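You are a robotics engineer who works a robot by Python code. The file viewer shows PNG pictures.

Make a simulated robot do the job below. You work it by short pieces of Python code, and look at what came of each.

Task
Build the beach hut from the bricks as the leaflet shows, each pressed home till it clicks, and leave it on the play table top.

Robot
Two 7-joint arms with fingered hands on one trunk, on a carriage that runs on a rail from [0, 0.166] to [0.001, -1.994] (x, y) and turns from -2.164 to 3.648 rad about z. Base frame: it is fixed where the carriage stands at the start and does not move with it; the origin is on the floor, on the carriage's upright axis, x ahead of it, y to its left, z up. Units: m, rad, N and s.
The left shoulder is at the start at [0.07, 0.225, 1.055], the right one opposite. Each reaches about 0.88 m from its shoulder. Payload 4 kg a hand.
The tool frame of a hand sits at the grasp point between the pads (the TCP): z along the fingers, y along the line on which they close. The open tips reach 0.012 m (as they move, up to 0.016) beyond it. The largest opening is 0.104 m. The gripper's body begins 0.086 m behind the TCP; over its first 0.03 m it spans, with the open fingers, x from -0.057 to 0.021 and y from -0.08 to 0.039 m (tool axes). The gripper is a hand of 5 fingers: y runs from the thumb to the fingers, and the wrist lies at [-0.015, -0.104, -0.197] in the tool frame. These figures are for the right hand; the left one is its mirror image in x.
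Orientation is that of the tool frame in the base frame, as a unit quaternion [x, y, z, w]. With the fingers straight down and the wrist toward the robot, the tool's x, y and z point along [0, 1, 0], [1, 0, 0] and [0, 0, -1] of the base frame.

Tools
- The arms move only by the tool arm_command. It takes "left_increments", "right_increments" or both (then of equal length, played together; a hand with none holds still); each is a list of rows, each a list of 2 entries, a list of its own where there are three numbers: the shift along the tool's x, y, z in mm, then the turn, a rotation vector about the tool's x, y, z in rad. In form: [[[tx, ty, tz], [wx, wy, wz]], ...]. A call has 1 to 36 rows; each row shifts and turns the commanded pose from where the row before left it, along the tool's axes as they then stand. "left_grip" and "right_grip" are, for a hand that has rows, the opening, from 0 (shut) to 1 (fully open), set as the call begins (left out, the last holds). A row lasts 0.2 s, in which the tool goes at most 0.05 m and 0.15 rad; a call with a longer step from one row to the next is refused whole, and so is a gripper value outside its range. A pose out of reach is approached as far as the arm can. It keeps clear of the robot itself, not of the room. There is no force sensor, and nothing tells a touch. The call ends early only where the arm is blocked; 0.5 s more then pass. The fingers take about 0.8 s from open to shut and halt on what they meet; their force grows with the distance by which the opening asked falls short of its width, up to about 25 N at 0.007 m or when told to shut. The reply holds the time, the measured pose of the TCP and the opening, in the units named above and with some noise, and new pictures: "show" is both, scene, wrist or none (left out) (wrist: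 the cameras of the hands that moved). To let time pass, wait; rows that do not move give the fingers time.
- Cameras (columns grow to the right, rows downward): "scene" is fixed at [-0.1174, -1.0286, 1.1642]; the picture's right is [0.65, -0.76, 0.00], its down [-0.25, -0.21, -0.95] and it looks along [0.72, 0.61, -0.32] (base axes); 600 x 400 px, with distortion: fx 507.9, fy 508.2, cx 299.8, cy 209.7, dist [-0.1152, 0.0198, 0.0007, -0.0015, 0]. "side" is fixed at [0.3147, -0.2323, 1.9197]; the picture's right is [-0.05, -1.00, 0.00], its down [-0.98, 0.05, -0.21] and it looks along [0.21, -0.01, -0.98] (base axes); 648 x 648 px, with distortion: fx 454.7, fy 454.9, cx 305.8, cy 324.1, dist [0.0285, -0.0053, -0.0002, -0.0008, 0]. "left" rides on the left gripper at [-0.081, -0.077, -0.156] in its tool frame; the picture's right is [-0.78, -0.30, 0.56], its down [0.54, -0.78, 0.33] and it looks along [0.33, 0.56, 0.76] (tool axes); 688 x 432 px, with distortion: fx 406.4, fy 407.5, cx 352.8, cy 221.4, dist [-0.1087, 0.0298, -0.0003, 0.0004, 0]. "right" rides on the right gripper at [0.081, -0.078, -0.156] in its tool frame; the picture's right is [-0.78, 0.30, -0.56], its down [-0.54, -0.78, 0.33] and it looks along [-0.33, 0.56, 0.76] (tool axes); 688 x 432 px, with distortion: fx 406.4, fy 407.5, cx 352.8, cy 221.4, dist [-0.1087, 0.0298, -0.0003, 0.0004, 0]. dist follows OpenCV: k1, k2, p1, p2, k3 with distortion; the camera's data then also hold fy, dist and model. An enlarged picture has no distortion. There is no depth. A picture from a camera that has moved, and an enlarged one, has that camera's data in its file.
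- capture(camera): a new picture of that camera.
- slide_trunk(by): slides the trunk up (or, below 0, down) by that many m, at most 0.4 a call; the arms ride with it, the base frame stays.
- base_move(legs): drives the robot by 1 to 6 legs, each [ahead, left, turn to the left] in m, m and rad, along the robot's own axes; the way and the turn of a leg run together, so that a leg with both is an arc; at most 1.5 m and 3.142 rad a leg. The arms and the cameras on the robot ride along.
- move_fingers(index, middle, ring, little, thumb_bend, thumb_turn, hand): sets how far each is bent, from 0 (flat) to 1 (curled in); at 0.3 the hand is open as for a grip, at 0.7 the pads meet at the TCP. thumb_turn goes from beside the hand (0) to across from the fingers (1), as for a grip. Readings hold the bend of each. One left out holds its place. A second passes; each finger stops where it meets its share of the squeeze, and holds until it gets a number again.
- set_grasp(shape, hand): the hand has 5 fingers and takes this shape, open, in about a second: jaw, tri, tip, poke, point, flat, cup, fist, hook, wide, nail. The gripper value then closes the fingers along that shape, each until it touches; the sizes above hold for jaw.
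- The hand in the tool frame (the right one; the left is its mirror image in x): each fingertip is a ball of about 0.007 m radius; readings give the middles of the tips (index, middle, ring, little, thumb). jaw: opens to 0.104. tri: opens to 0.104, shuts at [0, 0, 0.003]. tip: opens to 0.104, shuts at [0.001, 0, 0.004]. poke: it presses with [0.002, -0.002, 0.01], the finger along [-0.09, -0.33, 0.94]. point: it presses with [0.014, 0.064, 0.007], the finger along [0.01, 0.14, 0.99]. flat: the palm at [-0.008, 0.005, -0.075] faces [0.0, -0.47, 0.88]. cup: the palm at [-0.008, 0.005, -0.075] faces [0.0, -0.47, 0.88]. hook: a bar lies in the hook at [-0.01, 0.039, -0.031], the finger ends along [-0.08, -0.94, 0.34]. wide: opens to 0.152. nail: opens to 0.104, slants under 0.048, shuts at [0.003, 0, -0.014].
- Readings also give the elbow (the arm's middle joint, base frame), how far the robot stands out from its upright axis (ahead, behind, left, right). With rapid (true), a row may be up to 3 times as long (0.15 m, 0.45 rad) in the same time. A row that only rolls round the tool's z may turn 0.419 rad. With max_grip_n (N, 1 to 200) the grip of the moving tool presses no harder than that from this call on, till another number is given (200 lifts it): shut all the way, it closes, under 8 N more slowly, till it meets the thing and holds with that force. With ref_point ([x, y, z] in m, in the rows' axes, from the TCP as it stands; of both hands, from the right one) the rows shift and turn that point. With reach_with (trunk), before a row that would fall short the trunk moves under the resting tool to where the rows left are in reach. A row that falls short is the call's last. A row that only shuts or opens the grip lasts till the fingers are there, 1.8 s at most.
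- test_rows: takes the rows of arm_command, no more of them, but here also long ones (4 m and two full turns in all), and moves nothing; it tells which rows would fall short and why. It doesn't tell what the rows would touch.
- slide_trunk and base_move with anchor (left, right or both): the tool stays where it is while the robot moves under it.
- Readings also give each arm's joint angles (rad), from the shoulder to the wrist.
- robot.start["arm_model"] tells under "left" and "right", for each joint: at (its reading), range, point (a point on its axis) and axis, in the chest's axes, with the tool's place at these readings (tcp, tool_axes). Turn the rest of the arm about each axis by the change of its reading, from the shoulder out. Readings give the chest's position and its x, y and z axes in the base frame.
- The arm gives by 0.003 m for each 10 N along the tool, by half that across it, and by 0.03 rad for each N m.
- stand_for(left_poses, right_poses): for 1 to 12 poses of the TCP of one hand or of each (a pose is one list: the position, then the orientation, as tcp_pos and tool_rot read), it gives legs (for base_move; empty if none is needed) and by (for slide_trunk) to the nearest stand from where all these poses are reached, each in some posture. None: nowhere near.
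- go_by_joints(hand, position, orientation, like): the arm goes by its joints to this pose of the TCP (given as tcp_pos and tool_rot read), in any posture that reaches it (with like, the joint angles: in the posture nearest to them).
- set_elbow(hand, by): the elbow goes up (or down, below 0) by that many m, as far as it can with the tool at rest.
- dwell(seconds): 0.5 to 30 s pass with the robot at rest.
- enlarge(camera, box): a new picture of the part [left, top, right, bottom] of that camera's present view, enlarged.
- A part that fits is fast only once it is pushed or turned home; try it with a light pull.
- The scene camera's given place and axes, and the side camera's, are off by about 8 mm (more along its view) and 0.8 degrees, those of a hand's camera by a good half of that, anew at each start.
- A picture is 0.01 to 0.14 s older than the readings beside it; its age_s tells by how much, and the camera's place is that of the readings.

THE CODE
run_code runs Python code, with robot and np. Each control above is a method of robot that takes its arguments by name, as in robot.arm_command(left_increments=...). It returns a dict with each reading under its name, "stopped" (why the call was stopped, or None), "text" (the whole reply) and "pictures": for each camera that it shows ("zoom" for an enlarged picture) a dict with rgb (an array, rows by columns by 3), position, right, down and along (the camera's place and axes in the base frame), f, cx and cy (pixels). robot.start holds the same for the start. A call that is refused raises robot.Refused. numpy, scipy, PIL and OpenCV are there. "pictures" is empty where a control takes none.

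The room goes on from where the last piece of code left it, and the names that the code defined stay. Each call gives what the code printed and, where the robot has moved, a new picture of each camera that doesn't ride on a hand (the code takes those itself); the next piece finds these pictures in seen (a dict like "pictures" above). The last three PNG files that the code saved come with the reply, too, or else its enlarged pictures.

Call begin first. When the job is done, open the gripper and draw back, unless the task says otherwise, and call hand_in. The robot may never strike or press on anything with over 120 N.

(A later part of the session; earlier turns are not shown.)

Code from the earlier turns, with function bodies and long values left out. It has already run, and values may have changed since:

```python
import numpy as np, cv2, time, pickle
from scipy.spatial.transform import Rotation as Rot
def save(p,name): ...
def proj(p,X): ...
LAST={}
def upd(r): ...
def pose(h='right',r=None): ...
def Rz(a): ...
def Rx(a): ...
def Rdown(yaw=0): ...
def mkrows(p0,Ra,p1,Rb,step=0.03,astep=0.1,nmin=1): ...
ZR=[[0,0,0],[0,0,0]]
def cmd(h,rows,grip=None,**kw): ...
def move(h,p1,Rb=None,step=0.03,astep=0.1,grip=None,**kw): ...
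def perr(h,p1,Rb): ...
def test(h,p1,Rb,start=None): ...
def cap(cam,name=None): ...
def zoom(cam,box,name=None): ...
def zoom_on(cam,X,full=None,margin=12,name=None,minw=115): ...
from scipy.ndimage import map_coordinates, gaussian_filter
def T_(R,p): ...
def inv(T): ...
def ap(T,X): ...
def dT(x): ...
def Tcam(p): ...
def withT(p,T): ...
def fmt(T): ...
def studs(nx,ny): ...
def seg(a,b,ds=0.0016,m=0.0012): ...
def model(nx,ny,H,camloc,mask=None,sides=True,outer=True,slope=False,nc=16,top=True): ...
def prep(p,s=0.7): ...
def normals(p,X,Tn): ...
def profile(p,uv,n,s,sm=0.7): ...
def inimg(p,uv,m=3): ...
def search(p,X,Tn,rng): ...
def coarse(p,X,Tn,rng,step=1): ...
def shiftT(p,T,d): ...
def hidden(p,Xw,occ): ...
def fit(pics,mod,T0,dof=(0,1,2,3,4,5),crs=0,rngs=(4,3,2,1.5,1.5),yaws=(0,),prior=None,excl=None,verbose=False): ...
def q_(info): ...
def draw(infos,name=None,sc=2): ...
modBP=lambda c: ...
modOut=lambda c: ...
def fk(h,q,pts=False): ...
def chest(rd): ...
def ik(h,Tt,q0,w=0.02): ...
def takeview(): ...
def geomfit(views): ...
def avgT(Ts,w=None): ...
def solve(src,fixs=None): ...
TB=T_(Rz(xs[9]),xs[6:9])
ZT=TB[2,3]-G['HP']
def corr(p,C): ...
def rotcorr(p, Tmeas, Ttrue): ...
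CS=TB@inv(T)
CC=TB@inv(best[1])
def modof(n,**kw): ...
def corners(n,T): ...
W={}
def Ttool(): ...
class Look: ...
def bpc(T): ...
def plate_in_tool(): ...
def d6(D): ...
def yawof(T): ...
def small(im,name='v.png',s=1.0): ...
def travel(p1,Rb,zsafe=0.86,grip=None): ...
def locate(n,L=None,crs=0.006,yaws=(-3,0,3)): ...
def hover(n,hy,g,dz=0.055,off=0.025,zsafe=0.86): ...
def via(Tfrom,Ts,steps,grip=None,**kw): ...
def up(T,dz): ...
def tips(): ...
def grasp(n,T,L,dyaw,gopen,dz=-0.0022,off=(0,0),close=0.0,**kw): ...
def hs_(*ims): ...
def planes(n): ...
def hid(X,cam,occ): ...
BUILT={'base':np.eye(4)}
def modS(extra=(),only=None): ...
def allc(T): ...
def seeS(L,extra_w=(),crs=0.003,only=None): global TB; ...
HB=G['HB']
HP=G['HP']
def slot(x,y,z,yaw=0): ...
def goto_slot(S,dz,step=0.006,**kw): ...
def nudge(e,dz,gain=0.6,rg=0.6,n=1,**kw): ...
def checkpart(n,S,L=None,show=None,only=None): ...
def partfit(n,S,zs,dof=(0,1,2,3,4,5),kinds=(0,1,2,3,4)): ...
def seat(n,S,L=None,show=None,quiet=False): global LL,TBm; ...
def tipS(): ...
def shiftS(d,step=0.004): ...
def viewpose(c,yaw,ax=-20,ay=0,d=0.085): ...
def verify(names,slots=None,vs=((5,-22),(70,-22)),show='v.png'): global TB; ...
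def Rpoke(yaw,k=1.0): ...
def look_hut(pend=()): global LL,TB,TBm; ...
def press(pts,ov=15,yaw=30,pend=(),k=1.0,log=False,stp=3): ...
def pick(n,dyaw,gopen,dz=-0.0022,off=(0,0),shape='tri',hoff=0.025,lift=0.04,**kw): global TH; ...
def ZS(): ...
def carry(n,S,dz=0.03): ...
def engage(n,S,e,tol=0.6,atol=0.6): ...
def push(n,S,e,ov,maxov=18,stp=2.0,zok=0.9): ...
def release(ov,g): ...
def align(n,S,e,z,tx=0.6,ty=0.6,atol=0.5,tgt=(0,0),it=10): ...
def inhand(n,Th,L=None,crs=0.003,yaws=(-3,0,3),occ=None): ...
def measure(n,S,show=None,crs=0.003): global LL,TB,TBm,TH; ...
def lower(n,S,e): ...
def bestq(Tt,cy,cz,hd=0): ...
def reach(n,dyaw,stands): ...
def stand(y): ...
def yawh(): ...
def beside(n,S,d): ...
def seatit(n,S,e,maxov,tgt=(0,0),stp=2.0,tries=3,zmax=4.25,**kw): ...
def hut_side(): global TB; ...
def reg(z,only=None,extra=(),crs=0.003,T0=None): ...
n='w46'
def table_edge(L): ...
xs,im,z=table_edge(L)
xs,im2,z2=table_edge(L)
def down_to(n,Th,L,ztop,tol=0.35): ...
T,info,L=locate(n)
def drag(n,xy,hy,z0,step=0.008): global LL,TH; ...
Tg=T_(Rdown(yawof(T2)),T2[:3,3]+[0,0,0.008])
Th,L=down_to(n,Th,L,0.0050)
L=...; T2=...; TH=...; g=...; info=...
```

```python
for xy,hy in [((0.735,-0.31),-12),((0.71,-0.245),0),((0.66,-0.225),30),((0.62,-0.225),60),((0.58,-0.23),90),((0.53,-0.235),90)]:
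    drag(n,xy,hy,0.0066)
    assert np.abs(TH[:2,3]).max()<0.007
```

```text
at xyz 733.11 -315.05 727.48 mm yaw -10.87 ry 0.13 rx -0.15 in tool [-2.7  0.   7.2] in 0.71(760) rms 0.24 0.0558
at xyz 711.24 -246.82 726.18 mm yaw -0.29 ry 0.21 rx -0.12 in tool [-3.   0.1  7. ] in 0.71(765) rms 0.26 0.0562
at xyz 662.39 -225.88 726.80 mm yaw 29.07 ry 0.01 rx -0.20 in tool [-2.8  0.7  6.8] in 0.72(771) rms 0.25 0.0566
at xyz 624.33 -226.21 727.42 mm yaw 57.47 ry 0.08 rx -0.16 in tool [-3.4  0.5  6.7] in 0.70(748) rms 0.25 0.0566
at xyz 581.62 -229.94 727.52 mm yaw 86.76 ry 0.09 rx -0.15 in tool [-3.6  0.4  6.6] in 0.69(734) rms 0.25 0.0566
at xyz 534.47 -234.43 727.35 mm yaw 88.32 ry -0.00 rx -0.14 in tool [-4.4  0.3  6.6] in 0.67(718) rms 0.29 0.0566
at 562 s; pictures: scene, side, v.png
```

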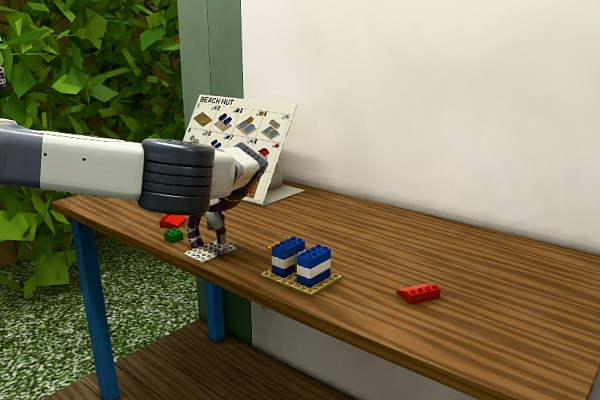

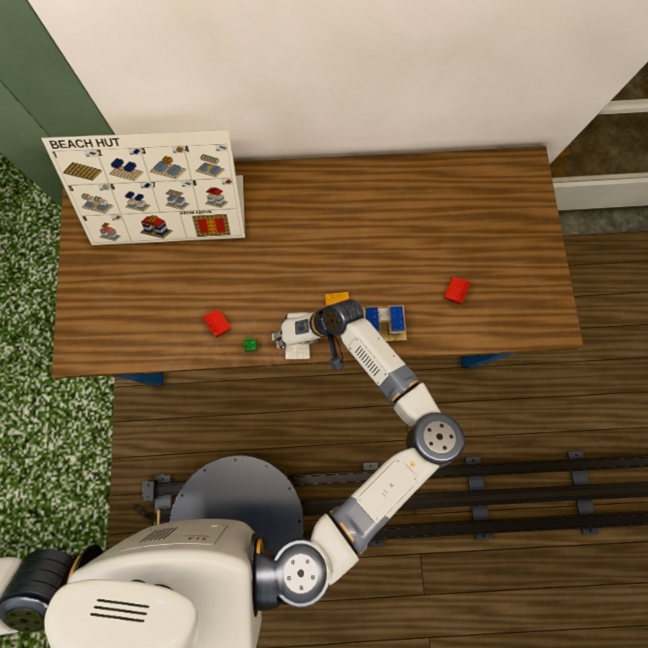

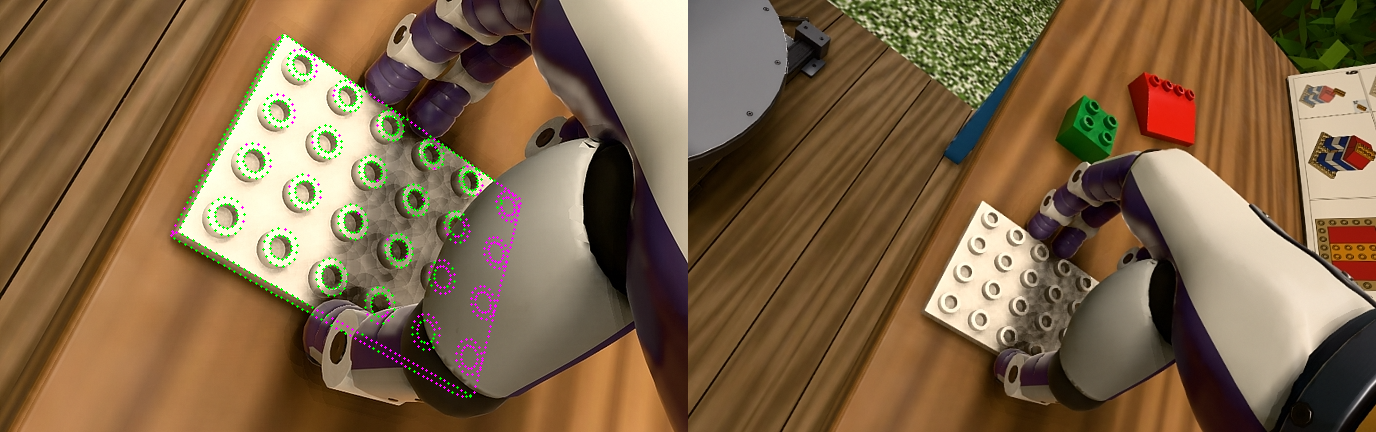

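```python
def ortho(z,x0,x1,y0,y1,res=0.0002,zz=None):
    xs=np.arange(x0,x1,res); ys=np.arange(y1,y0,-res); X=np.stack(np.meshgrid(xs,ys),-1).reshape(-1,2); X=np.c_[X,np.full(len(X),ZT if zz is None else zz)]
    uv=proj(z,X).reshape(len(ys),len(xs),2).astype(np.float32); im=cv2.remap(z['rgb'].astype(np.uint8),uv[...,0],uv[...,1],cv2.INTER_LINEAR)
    for x in np.arange(np.ceil(x0*100)/100,x1,0.01):
        u=int((x-x0)/res); cv2.line(im,(u,0),(u,25),(255,255,255),1); cv2.putText(im,'%d'%round(x*1000),(u-14,40),0,0.42,(255,255,255),1)
    return im
L=Look(); zA=L.z([[0.44,-0.29,ZT],[0.50,-0.20,ZT],[0.44,-0.20,ZT],[0.50,-0.29,ZT]],margin=5); print(L.Tc[:3,3])
zB=corr(zoom('side',[250,310,358,418]),CS)
zC=corr(zoom_on('scene',[[0.46,-0.50,ZT],[0.5,-0.40,ZT]],minw=110),CC)
small(hs_(ortho(zA,0.44,0.50,-0.29,-0.22),ortho(zB,0.44,0.50,-0.29,-0.22),ortho(zC,0.44,0.50,-0.49,-0.42),ortho(z2,0.44,0.50,-0.29,-0.22)))
```

```text
[ 0.4465 -0.315   0.8977]
at 562 s; pictures: v.png
```

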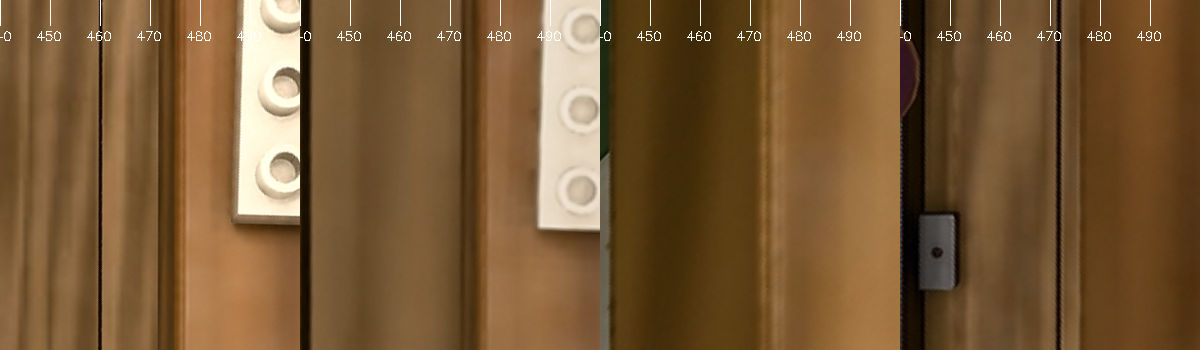

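```python
cmd('right',[[[0,0,-1],[0,0,0]],[[0,0,-2],[0,0,0]],ZR,ZR],grip=0.72)
cmd('right',[[[-8,0,0],[0,0,0]]]*2+[ZR])
Th,T2,info,L=inhand(n,T_(np.eye(3),[0.016,0,0.001])@TH,crs=0.004); print(fmt(T2),q_(info))
Th,L=down_to(n,Th,L,0.0052)
cmd('right',[ZR]*5,grip=0.54,max_grip_n=4)
TH,T2,info,L=inhand(n,Th); print('caged',TH[:3,3]*1000,fmt(T2),q_(info)); W[n]=T2
for xc in (0.505,0.4885):
    p,R=pose(); Lp=Look().Tt[:3,3]
    drag(n,(Lp[0]+xc-W[n][0,3],Lp[1]),90+(90-yawof(W[n]))*0.7 if xc>0.5 else yawof(Look().Tt)%360-90,TH[2,3],step=0.005)
```

```text
xyz 533.49 -235.28 726.91 mm yaw 88.45 ry 0.06 rx -0.18 in 0.85(905) rms 0.26
part in tool [11.3  1.   5.2]
caged [11.4637  0.1539  5.9773] xyz 533.75 -236.73 727.79 mm yaw 88.69 ry 0.06 rx -0.08 in 0.80(861) rms 0.25
at xyz 506.02 -235.12 726.94 mm yaw 89.54 ry 0.08 rx -0.08 in tool [11.   0.3  6.3] in 0.79(843) rms 0.26 0.0578
at xyz 489.09 -235.73 725.92 mm yaw 89.43 ry 0.06 rx -0.11 in tool [11.   0.5  6.4] in 0.79(847) rms 0.26 0.0572
at 569 s; pictures: scene, side, v.png
```

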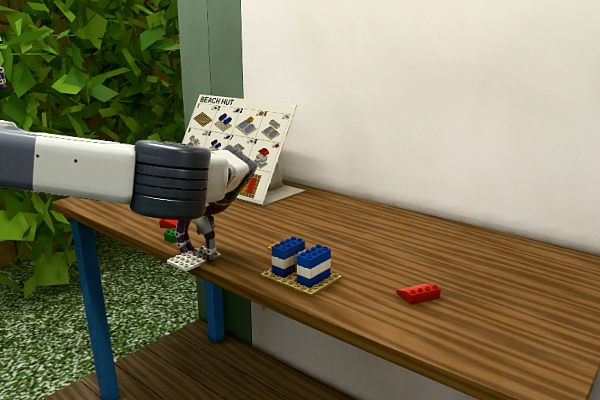

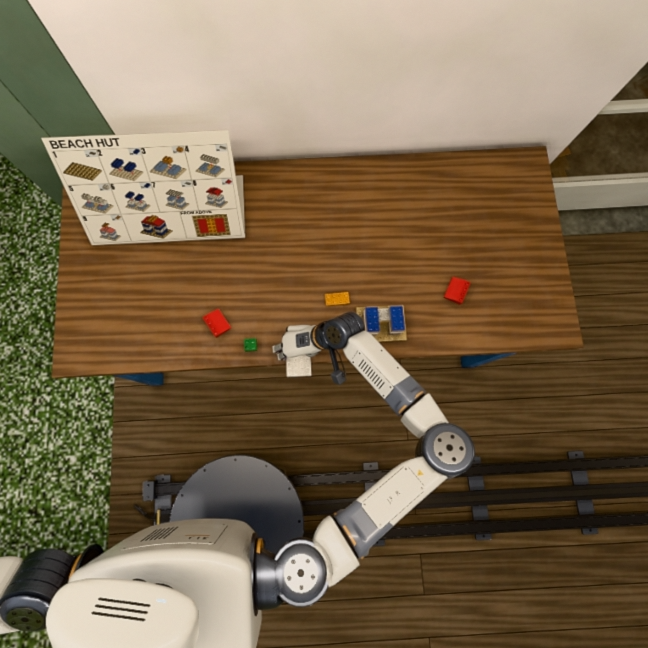

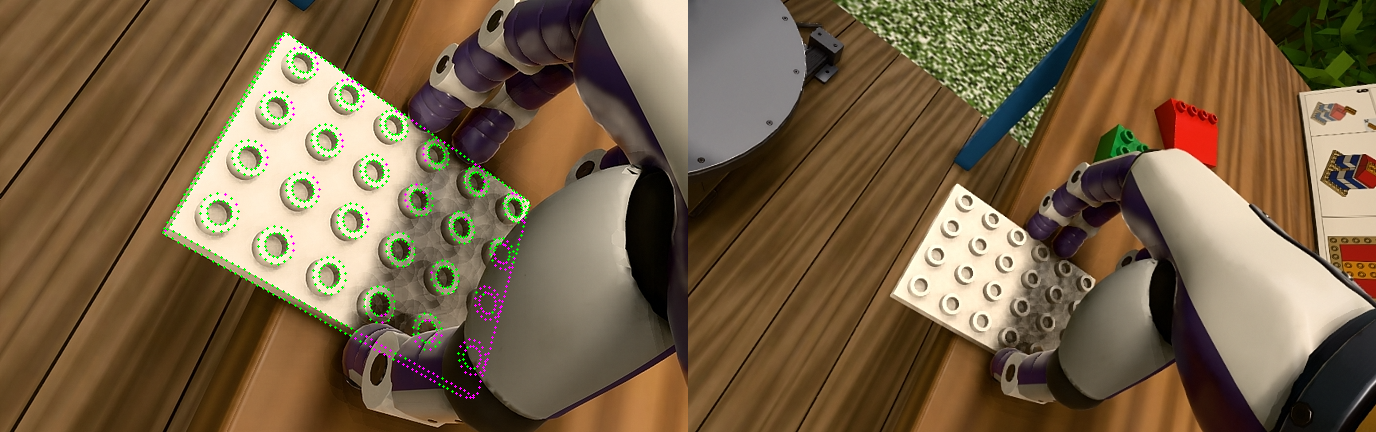

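```python
cmd('right',[[[0,0,-1],[0,0,0]],[[0,0,-2],[0,0,0]],ZR,ZR],grip=0.76)
Th,T2,info,L=inhand(n,TH,crs=0.004); print(fmt(T2),q_(info))
Tg=T_(Rdown(yawof(T2)),T2[:3,3]+T2[:3,1]*0.0305+[0,0,0.0003])
via(L.Tt,[up(Tg,0.008)],[0.008])
Th,T2,info,L=inhand(n,inv(up(Tg,0.008))@T2,crs=0.003); print(fmt(T2),Th[:3,3]*1000,q_(info),'TCP',L.Tt[:3,3])
Tg=T_(Rdown(yawof(T2)),T2[:3,3]+T2[:3,1]*0.0305+[0,0,0.0003])
via(L.Tt,[Tg],[0.003]); Th,T2,info,L=inhand(n,inv(Tg)@T2,crs=0.003)
Th,L=down_to(n,Th,L,0.0003,tol=0.45)
z=zoom_on('scene',ap(inv(CC),corners(n,T2)),minw=110)
small(hs_(L.z(corners(n,T2))['rgb'],z['rgb'])); print(LAST['chest axes'][0],tips())
```

```text
xyz 488.11 -235.47 727.16 mm yaw 89.45 ry 0.08 rx -0.09 in 0.83(887) rms 0.25
xyz 487.50 -235.16 727.58 mm yaw 89.36 ry -0.00 rx -0.04 [-30.3338  -0.0202   7.7434] in 0.54(577) rms 0.28 TCP [ 0.4572 -0.2349  0.7354]
part in tool [-30.5   0.1   0.1]
[1.0, 0.0003, 0.0] [[8.5, 47.1, 4.0], [-8.3, 47.5, 4.7], [0.1, -47.6, 2.9]]
at 575 s; pictures: scene, side, v.png
```

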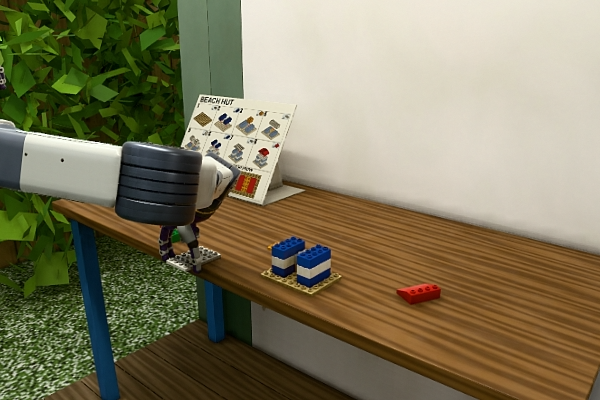

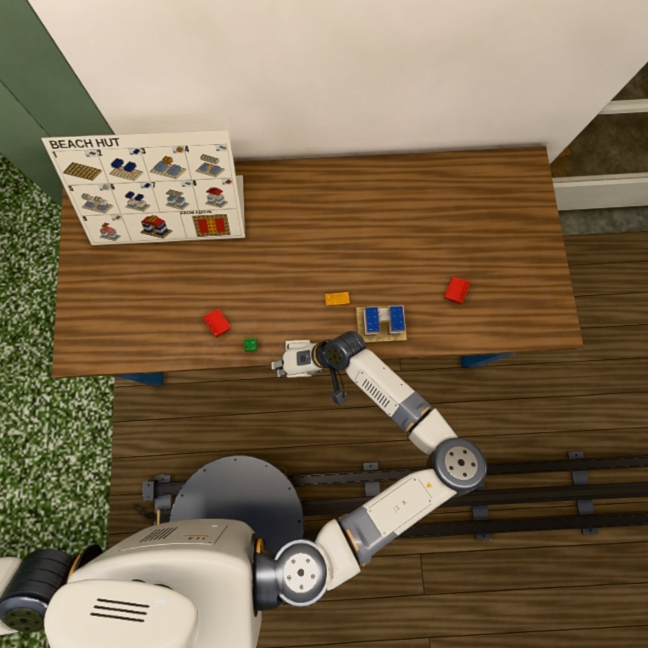

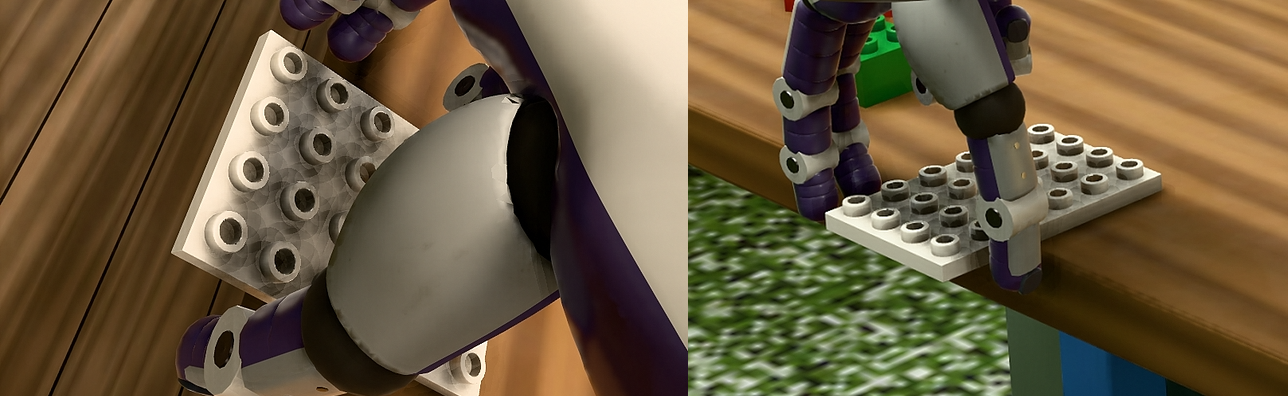

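```python
cmd('right',[ZR]*4,grip=0.64,max_grip_n=10)
cmd('right',[ZR]*7,grip=0.0,max_grip_n=10)
TH,T2,info,L=inhand(n,Th,yaws=(-4,-2,0,2,4)); print('closed',fmt(T2),d6(TH@inv(Th)),q_(info),LAST['right_finger_gap'],tips())
if LAST['right_finger_gap']>0.052 and abs(TH[2,3]-Th[2,3])<0.002:
    cmd('right',[[[0,0,-2],[0,0,0]]]*2+[ZR]*3)
    TH,T2,info,L=inhand(n,TH,yaws=(-4,-2,0,2,4)); print('lifted',fmt(T2),d6(TH@inv(Th)),q_(info),LAST['right_finger_gap'],tips())
z=zoom_on('scene',ap(inv(CC),corners(n,T2)),minw=110)
small(hs_(draw(info,sc=1),z['rgb']))
```

```text
closed xyz 488.28 -237.45 728.16 mm yaw 89.41 ry 0.39 rx 0.03 [-0.16 -1.46 -0.54  0.19  0.15  0.05] in 0.52(552) rms 0.30 0.0576 [[7.6, 35.1, 3.8], [-7.6, 35.1, 4.6], [0.5, -38.2, 2.9]]
lifted xyz 486.90 -236.96 732.13 mm yaw 89.54 ry 0.17 rx -0.18 [-0.17 -1.44 -0.64  0.02 -0.1  -0.07] in 0.52(552) rms 0.31 0.0579 [[7.6, 35.1, 3.8], [-7.6, 35.1, 4.6], [0.5, -38.2, 2.9]]
at 580 s; pictures: scene, side, v.png
```

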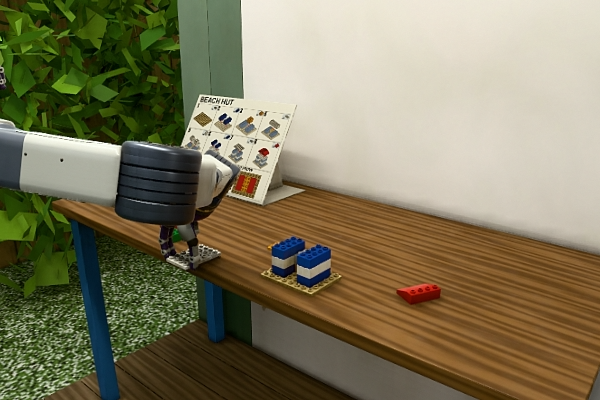

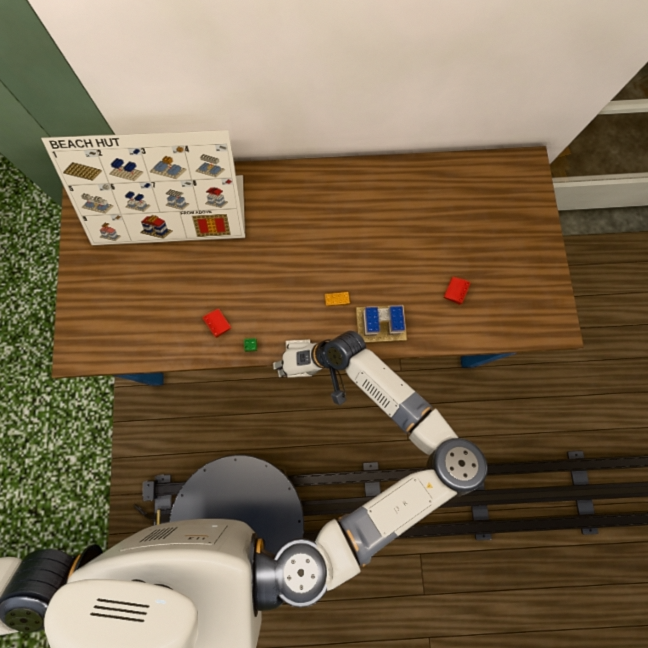

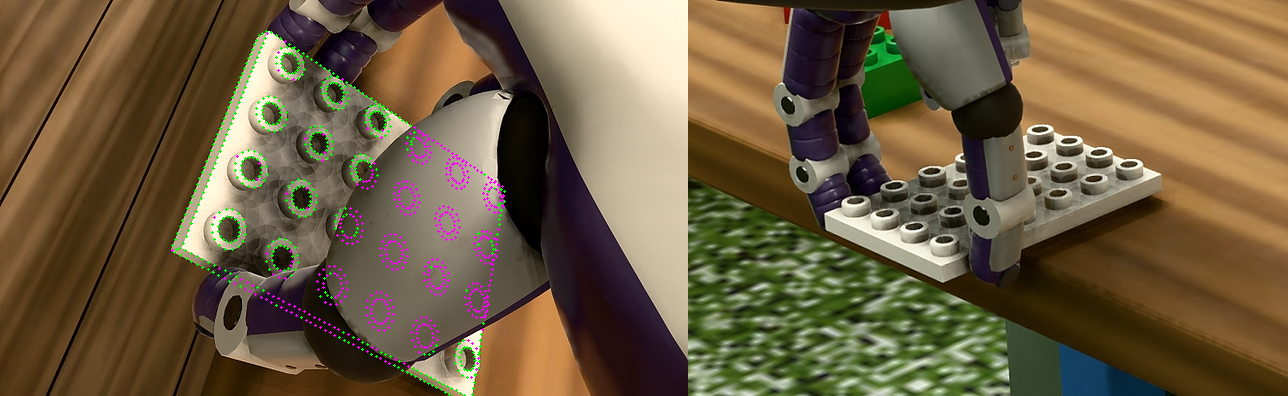

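```python
S=slot(0,0,3*HB+HP,0)
p,R=pose(); move('right',p+[0,0,0.015],R,step=0.005); move('right',p+[0.07,0,0.03],R,step=0.015)
TH,T2,info,L=inhand(n,TH); print(fmt(T2),d6(TH@inv(Th)),q_(info))
travel([0.56,-0.26,0.84],Rdown(30),zsafe=0.84)
e=carry(n,S,dz=0.03)
goto_slot(S,0.013); e=measure(n,S,'v.png')
```

```text
xyz 556.80 -237.75 764.10 mm yaw 89.60 ry 0.16 rx -0.69 [-0.16 -1.46 -0.66  0.07 -0.09 -0.08] in 0.51(546) rms 0.29
hand yaw -0.3
off [-2.07 -0.28 30.46  0.04 -0.06 -0.88] hand [-30.1  -2.1  -0.4] hut [ 570. -462.  728.] -0.5 in 0.50 0.80
off [-0.34  0.36 12.92 -0.    0.34  0.45] hand [-30.3  -1.8  -0.8] hut [ 570. -463.  727.] -0.4 in 0.50 0.82
at 589 s; pictures: scene, side, v.png
```

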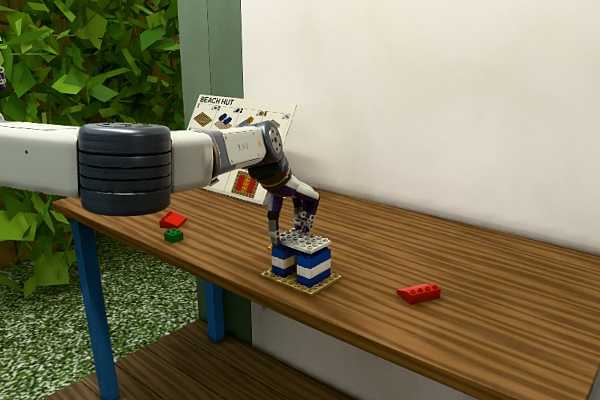

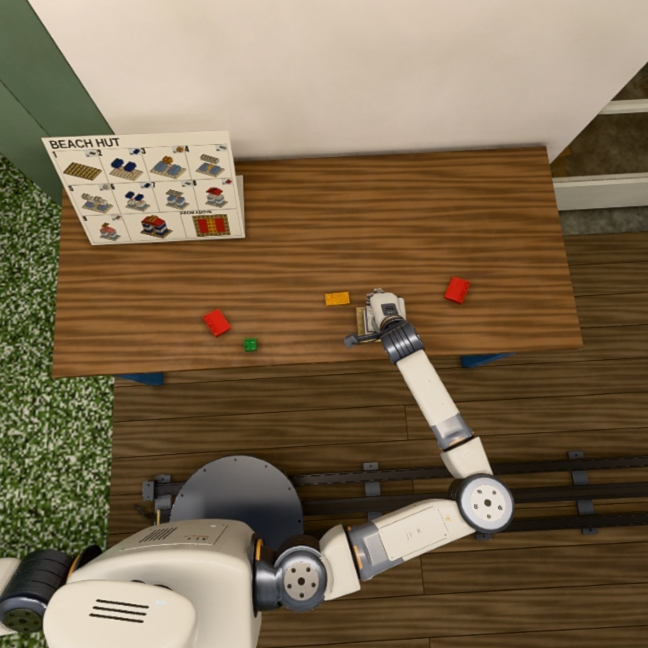

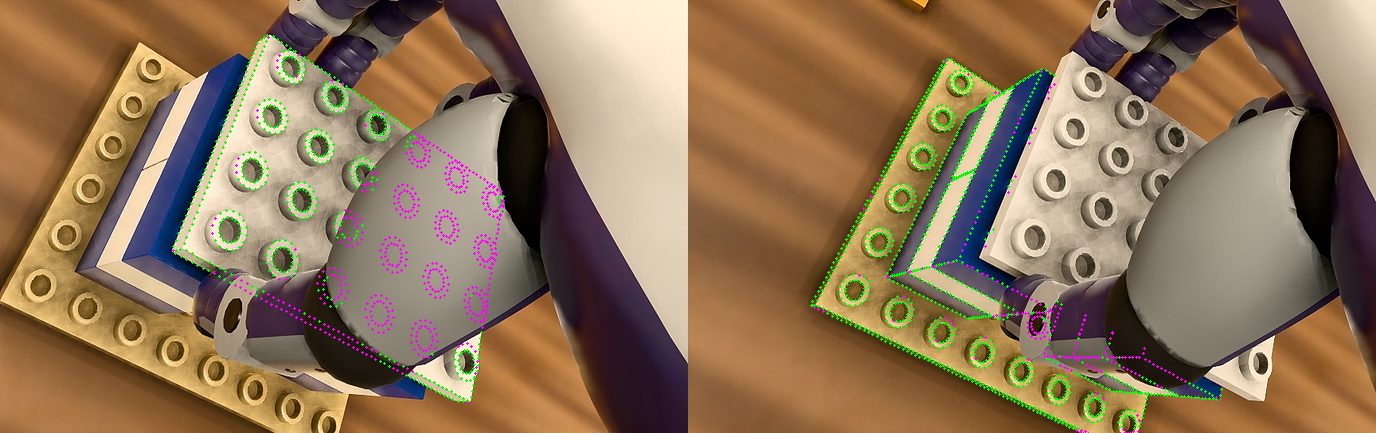

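```python
def scene_check(n,S,e=None):
    z=corr(zoom_on('scene',ap(inv(CC),np.vstack([allc(TB),corners(n,TB@up(S,0.008))])),margin=3,minw=110),CC)
    S0=S.copy() if e is None else T_(Rot.from_rotvec(np.radians(e[3:])).as_matrix()@S[:3,:3],S[:3,3]+e[:3]/1000)
    zz,i2=reg(z,only=[m for m in BUILT if m!=n],extra=[] if n in BUILT else [(n,S0)],crs=0.006)
    occ=[(m,T) for m,T in BUILT.items() if m!=n]
    T,info=fit(zz,modof(n),S0,dof=(0,1,2,3,4,5),crs=0.002,rngs=(3,2,1.5,1.5),prior=[0.5,0.5,0.5,1,1,1],excl=lambda p,X: hid(X,np.asarray(p['position']),occ))
    E=inv(S)@T; e2=np.r_[S[:3,:3]@E[:3,3]*1000,S[:3,:3]@np.degrees(Rot.from_matrix(E[:3,:3]).as_rotvec())].round(2)
    print('scene off',e2,q_(info),q_(i2)); save(cv2.resize(z['rgb'],None,fx=1.5,fy=1.5,interpolation=cv2.INTER_CUBIC),'sc.png'); return e2
e=align(n,S,e,7.0,tx=0.5,ty=0.5,atol=0.4)
e2=scene_check(n,S,e)
e,ov=lower(n,S,e)
e2=scene_check(n,S,e)
```

```text
off [ 1.11 -0.49  8.94 -0.48 -0.07  0.99] hand [-31.   -1.4  -0.8] hut [ 569. -463.  727.] -0.5 in 0.50 0.83
off [ 0.64 -0.13  6.92  0.64  0.1   0.08] hand [-30.8  -1.7  -0.4] hut [ 570. -462.  727.] -0.5 in 0.50 0.82
off [-0.04  0.69  6.57  0.86 -0.28 -0.53] hand [-30.6  -2.1  -0.2] hut [ 570. -463.  727.] -0.4 in 0.49 0.83
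off [-0.54 -0.18  6.83 -0.1  -0.09 -0.06] hand [-30.6  -2.1  -0.2] hut [ 569. -462.  727.] -0.5 in 0.50 0.82
off [-0.79 -0.39  6.8   0.18 -0.03 -0.3 ] hand [-30.7  -2.   -0.2] hut [ 569. -462.  727.] -0.4 in 0.49 0.82
off [ 0.04 -0.05  6.76  0.25 -0.03 -0.  ] hand [-30.8  -1.9  -0.2] hut [ 570. -464.  726.] -0.4 in 0.50 0.83
scene off [ 0.34 -0.8   5.74  0.48 -0.01  0.01] in 0.90(966) rms 0.34 in 0.84(1442) rms 0.39
off [ 0.14  0.02  5.69  0.08 -0.02 -0.01] hand [-30.8  -1.9  -0.3] hut [ 569. -463.  727.] -0.4 in 0.50 0.82
off [ 0.14  0.05  5.53 -0.1  -0.09  0.01] hand [-30.8  -1.9  -0.6] hut [ 570. -463.  726.] -0.4 in 0.49 0.82
off [ 0.18  0.01  5.47 -0.15 -0.09 -0.01] hand [-31.  -2.  -1.] hut [ 570. -463.  727.] -0.4 in 0.50 0.83
off [ 0.12  0.05  5.5  -0.14 -0.14  0.  ] hand [-30.9  -1.9  -1.4] hut [ 570. -463.  727.] -0.5 in 0.49 0.83
off [ 0.13  0.03  5.47 -0.13 -0.12  0.  ] hand [-31.   -2.   -1.9] hut [ 570. -463.  726.] -0.4 in 0.50 0.83
off [ 0.13  0.04  5.47 -0.14 -0.08 -0.01] hand [-31.   -2.2  -2.2] hut [ 569. -463.  726.] -0.4 in 0.49 0.82
scene off [ 0.49 -0.72  4.48  0.11 -0.05  0.08] in 0.91(977) rms 0.34 in 0.85(1421) rms 0.37
at 595 s; pictures: scene, side, v.png, sc.png
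```

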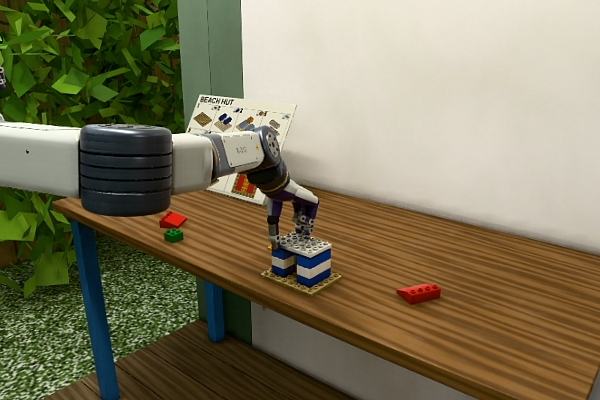

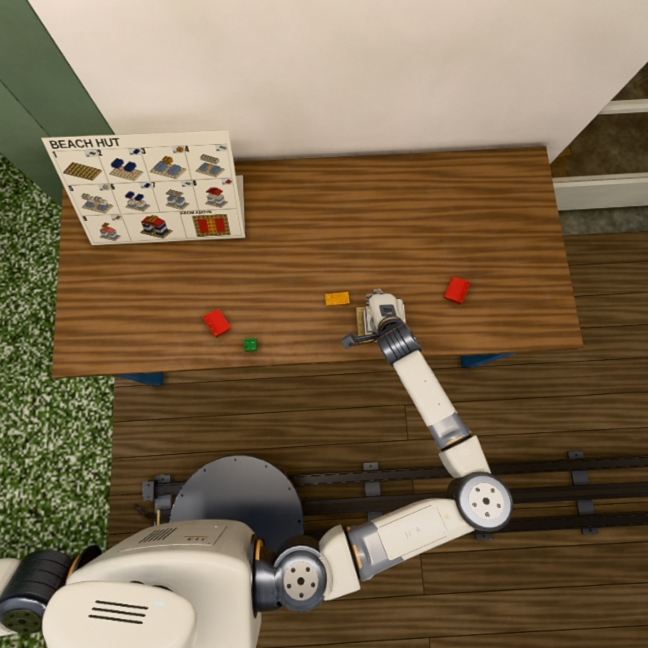

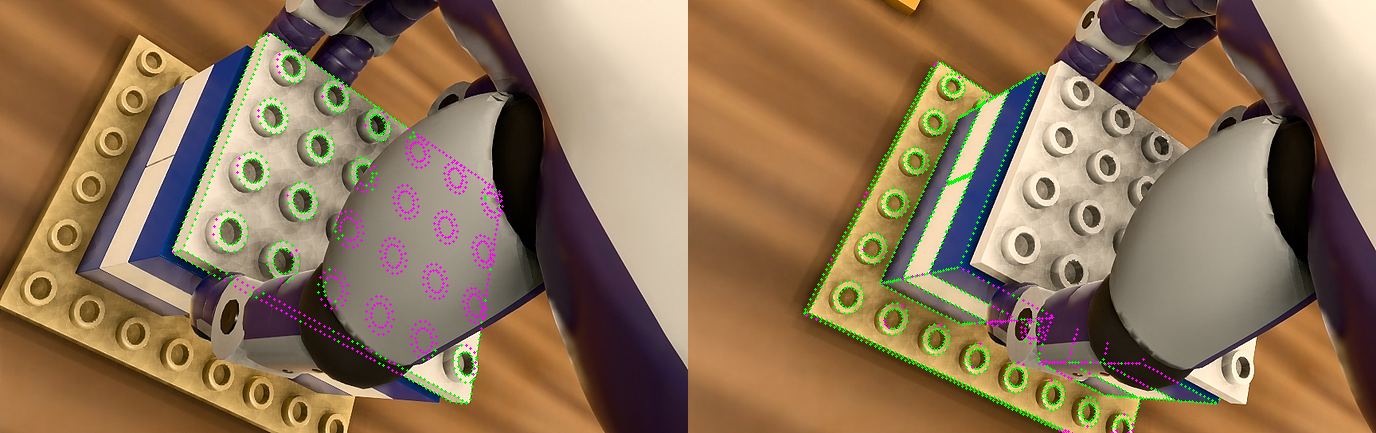

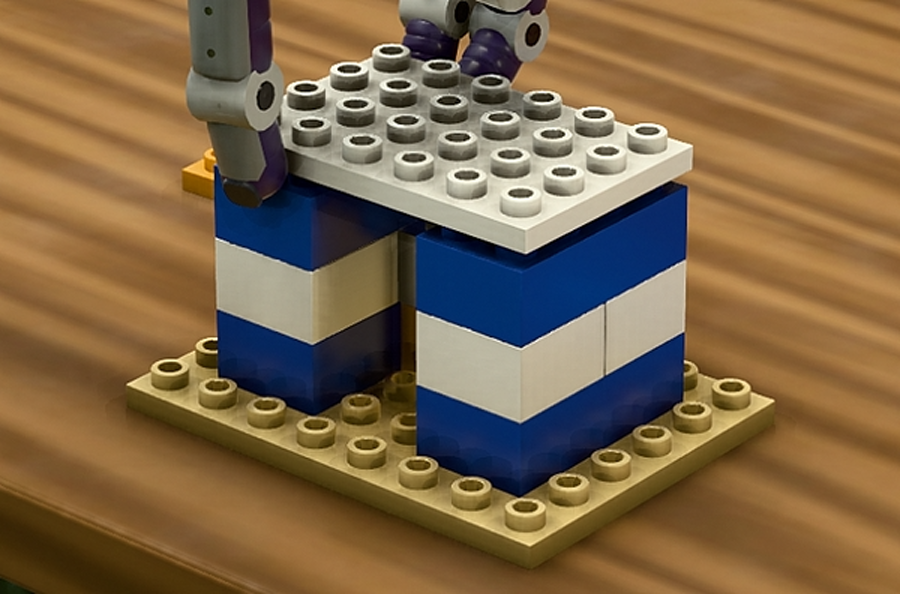

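```python
measure1=measure
def measure2(n,S,show=None,crs=0.003):
    global TH,TBm,LL,TB
    L=Look(); TBm,i2=seeS(L,[(n,L.Tt@TH)],crs); LL=L
    TH,T,info,L=inhand(n,TH,L,crs=0.002,yaws=(-2,0,2),occ=[(m,TBm@B) for m,B in BUILT.items()])
    if i2[0]['good'].sum()>250: TB=T_(Rz(yawof(TBm)),[*TBm[:2,3],TB[2,3]])
    zh=withT(info[0]['p'],inv(TBm)@Tcam(info[0]['p'])); S0=inv(TBm)@T
    z=corr(zoom_on('scene',ap(inv(CC),np.vstack([allc(TB),corners(n,TB@S0)])),margin=3,minw=110),CC)
    zs,i3=reg(z,extra=[(n,S0)],crs=0.005)
    occ=list(BUILT.items()); ex=lambda p,X: hid(X,np.asarray(p['position']),occ)
    best=None
    for dd in (0,-0.0012,0.0012):
        S1=S0.copy(); d=zh['position']-S0[:3,3]; S1[:3,3]+=dd*d/np.linalg.norm(d)
        Tj,ij=fit([zh,zs],modof(n),S1,rngs=(3,2,1.5,1.5),excl=ex); sc=sum(i['good'].sum() for i in ij)
        if best is None or sc>best[0]: best=(sc,Tj,ij)
    _,Tj,ij=best
    TH=inv(L.Tt)@TBm@Tj
    E=inv(S)@Tj; e=np.r_[S[:3,:3]@E[:3,3]*1000,S[:3,:3]@np.degrees(Rot.from_matrix(E[:3,:3]).as_rotvec())].round(2)
    print('off2',e,'hand',(TH[:3,3]*1000).round(1),'in %.2f %.2f hut %.2f %.2f'%(ij[0]['good'].mean(),ij[1]['good'].mean(),i2[0]['good'].mean(),i3[0]['good'].mean()),'lean',LAST['chest axes'][0][2])
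    if show: small(hs_(draw([ij[0]],sc=1),z['rgb']),show)
    return e
measure=measure2
e=measure(n,S)
for k in range(3):
    nudge(e,2.5,gain=0,rg=0); e=measure(n,S,'v.png')
```

```text
off2 [ 0.61 -0.6   4.41  0.05 -0.08  0.02] hand [-31.6  -1.7  -1.1] in 0.46 0.89 hut 0.83 0.83 lean 0.0009
off2 [ 0.6  -0.58  4.43  0.06 -0.13  0.03] hand [-31.5  -1.8  -0.7] in 0.46 0.89 hut 0.82 0.84 lean 0.0004
off2 [ 0.45 -0.61  4.43  0.08 -0.04  0.41] hand [-31.5  -1.5   0.1] in 0.45 0.90 hut 0.81 0.84 lean 0.0001
off2 [ 0.37 -1.07  4.54  0.12  0.09  0.46] hand [-31.5  -1.7   0.5] in 0.44 0.89 hut 0.83 0.85 lean -0.0001
at 596 s; pictures: scene, side, v.png
```

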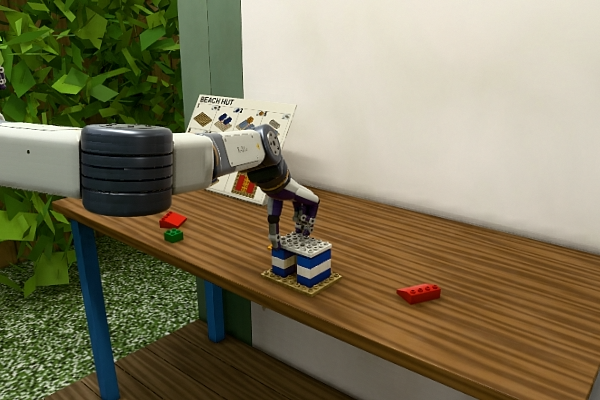

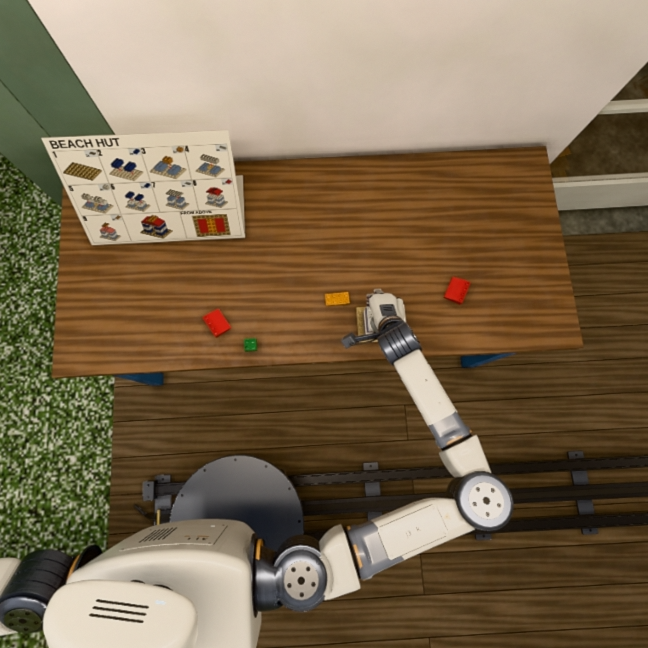

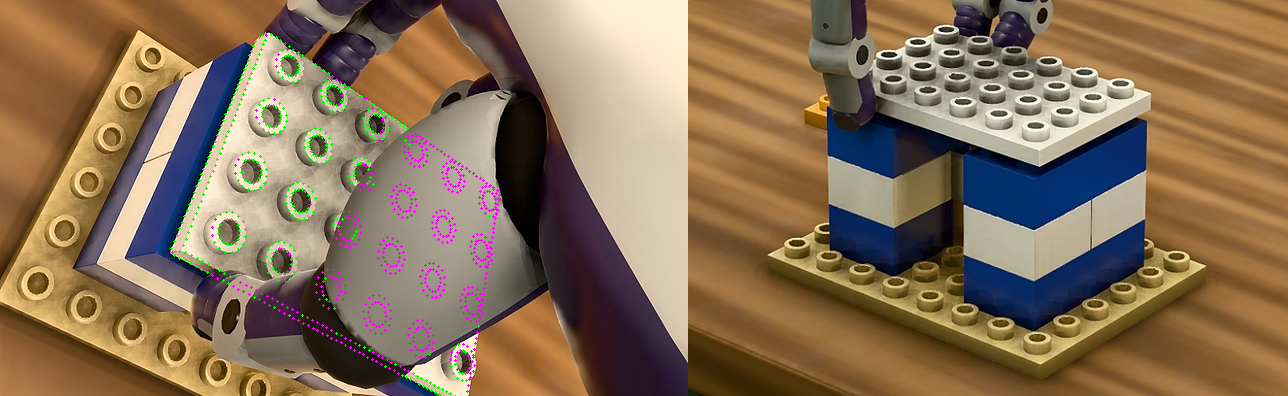

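```python
def lower(n,S,e,zc=5.0):
    ov=0
    for k in range(6):
        z0=e[2]; nudge(e,-1.3,gain=0.5 if z0>zc else 0,rg=0); e=measure(n,S,'v.png')
        if z0-e[2]<0.35 and e[2]<zc+0.8: ov=1.5; break
    return e,ov
nudge(e,1.2,gain=0,rg=0); e=measure(n,S)
e=align(n,S,e,5.7,tx=0.35,ty=0.35,atol=0.35)
e,ov=lower(n,S,e)
```

```text
off2 [ 0.33 -0.71  5.99  0.12 -0.06  0.46] hand [-31.5  -1.6   0.6] in 0.44 0.88 hut 0.82 0.84 lean 0.0
off2 [ 0.44 -0.84  6.22  0.06 -0.1   0.23] hand [-31.5  -1.6   0.5] in 0.46 0.87 hut 0.84 0.84 lean 0.0
off2 [-0.3   0.26  5.19  0.1  -0.02 -0.01] hand [-31.5  -1.6   0.5] in 0.46 0.89 hut 0.82 0.83 lean 0.0
off2 [-0.01  0.15  4.16  0.04 -0.01 -0.08] hand [-31.6  -1.6   0.5] in 0.45 0.89 hut 0.82 0.85 lean 0.0
off2 [ 0.01  0.14  3.8  -0.29  0.15  0.  ] hand [-32.1  -0.5   0.1] in 0.46 0.88 hut 0.82 0.83 lean 0.0002
off2 [ 0.03  0.11  3.78 -0.33  0.14 -0.03] hand [-32.2  -0.5  -0.1] in 0.42 0.88 hut 0.82 0.83 lean 0.0004
at 599 s; pictures: scene, side, v.png
```

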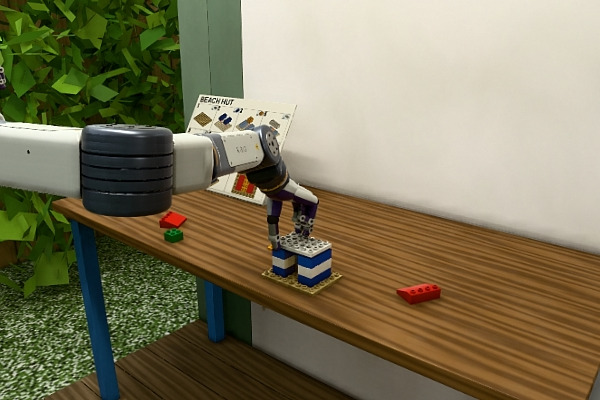

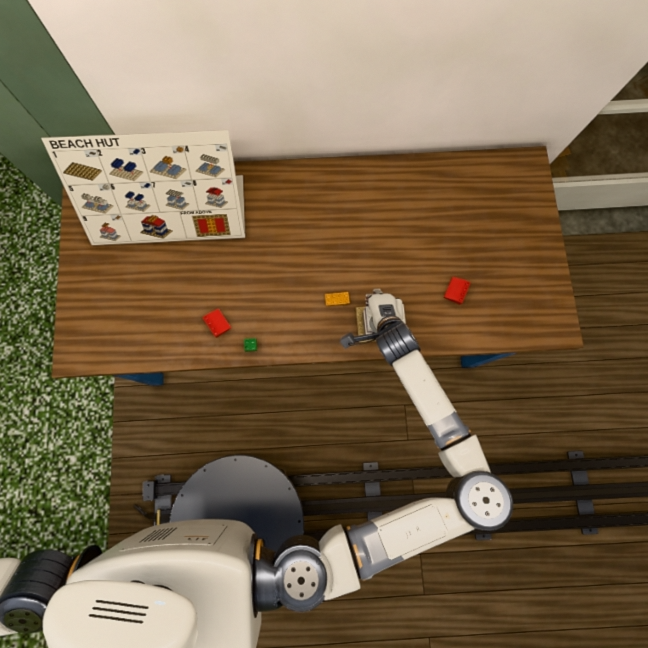

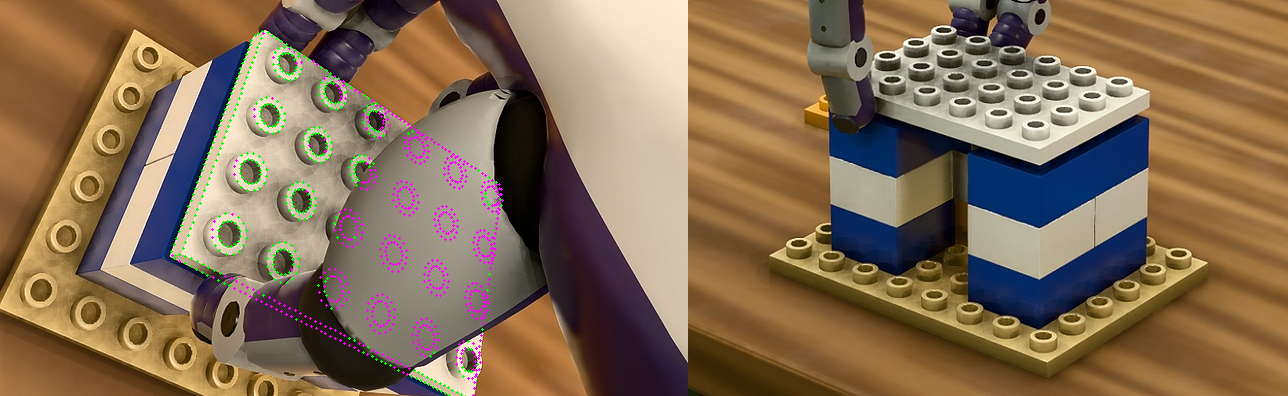

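```python
cmd('right',[ZR]*5,grip=0.76); shiftS([0,0,14],0.005); shiftS([0,0,26],0.013)
def scene_seat(n,S,e0,dof=(2,3,4),show=None):
    S0=T_(Rot.from_rotvec(np.radians(e0[3:])).as_matrix()@S[:3,:3],S[:3,3]+e0[:3]/1000)
    if 0 not in dof: S0[:2,3]=S[:2,3]
    z=corr(zoom_on('scene',ap(inv(CC),np.vstack([allc(TB),corners(n,TB@S0)])),margin=3,minw=110),CC)
    zz,i2=reg(z,only=[m for m in BUILT if m!=n],extra=[] if n in BUILT else [(n,S0)],crs=0.006)
    occ=[(m,T) for m,T in BUILT.items() if m!=n]; best=None
    for S1 in (S0,S,up(S,0.0017),S@T_(np.eye(3),[0,0,0.0017])@T_(S[:3,:3].T@Rx(2.5)@S[:3,:3],[0,0,0]),S@T_(np.eye(3),[0,0,0.0017])@T_(S[:3,:3].T@Rx(-2.5)@S[:3,:3],[0,0,0])):
        T,info=fit(zz,modof(n),S1,dof=dof,rngs=(4,3,2,1.5),excl=lambda p,X: hid(X,np.asarray(p['position']),occ))
        if best is None or info[0]['good'].sum()>best[0]: best=(info[0]['good'].sum(),T,info)
    _,T,info=best
    E=inv(S)@T; e2=np.r_[S[:3,:3]@E[:3,3]*1000,S[:3,:3]@np.degrees(Rot.from_matrix(E[:3,:3]).as_rotvec())].round(2)
    if show: small(z['rgb'],show,1.3)
    return e2,info[0]['good'].mean(),i2[0]['good'].mean()
def press_watch(n,S,e,x,y,zt,ov,yaw=30,stp=3,stop=None,k=1.0):
    if LAST['right_shape']!='poke': upd(robot.set_grasp(shape='poke',hand='right'))
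    Rb=Rpoke(yawof(TB)+yaw,k); pend=[] if n in BUILT else [(n,up(S,e[2]/1000))]
    p=ap(TB,np.array([x,y,zt+7+14])/1000)-Rb@np.array([0.002,0.001,0.003])
    travel(p,Rb,zsafe=p[2]+0.005)
    look_hut(pend); t=tipS(); shiftS([x-t[0],y-t[1],zt+7+6-t[2]])
    look_hut(pend); t=tipS(); shiftS([(x-t[0])*.5,(y-t[1])*.5,zt+7+1.5-t[2]])
    c0=LAST['chest axes'][0][2]; done=0
    while done<ov-1e-6:
        d=min(stp,ov-done); r=shiftS([0,0,-d],0.002); done+=d
        if r['stopped']: break
        e,g1,g2=scene_seat(n,S,e,show='sc.png'); print(done,e[2:5],'in %.2f %.2f'%(g1,g2),'lean',round(LAST['chest axes'][0][2]-c0,4),(np.array(LAST['right_fingertips'][0])*1000).round(1))
        if stop and stop(e): break
    shiftS([0,0,done+3],0.003); shiftS([0,0,14],0.007)
    look_hut(pend)
    e,g1,g2=scene_seat(n,S,e,show='sc.png'); print('after',e[2:5],'in %.2f %.2f'%(g1,g2),fmt(TB))
    return e
e2=scene_check(n,S,e)
if np.hypot(e2[0],e2[1])<0.5 and abs(e2[5])<0.4:
    e=press_watch(n,S,e2,0,0,57.6+5.8+3.7,18)
```

```text
scene off [-0.16  0.04  4.03 -0.33 -0.07  0.03] in 0.95(1013) rms 0.35 in 0.88(1462) rms 0.38
3 [ 3.93 -0.3  -0.17] in 0.76 0.87 lean 0.0001 [2.6 1.  2.5]
6 [ 3.82 -0.22 -0.2 ] in 0.76 0.87 lean 0.0003 [ 2.  -0.7  4.1]
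9 [ 3.74 -0.12 -0.2 ] in 0.77 0.87 lean 0.0008 [ 2.  -0.7  4.1]
12 [ 3.69 -0.11 -0.21] in 0.78 0.87 lean 0.0012 [ 2.  -0.7  4.1]
15 [ 3.53 -0.14 -0.02] in 0.77 0.87 lean 0.0023 [1.5 0.2 3.2]
18 [ 3.46 -0.16  0.06] in 0.77 0.87 lean 0.0027 [2.  2.3 2.5]
after [ 3.36 -0.06  0.14] in 0.90 0.85 xyz 572.96 -462.08 726.58 mm yaw 0.35 ry 0.00 rx 0.00
at 616 s; pictures: scene, side, sc.png
```

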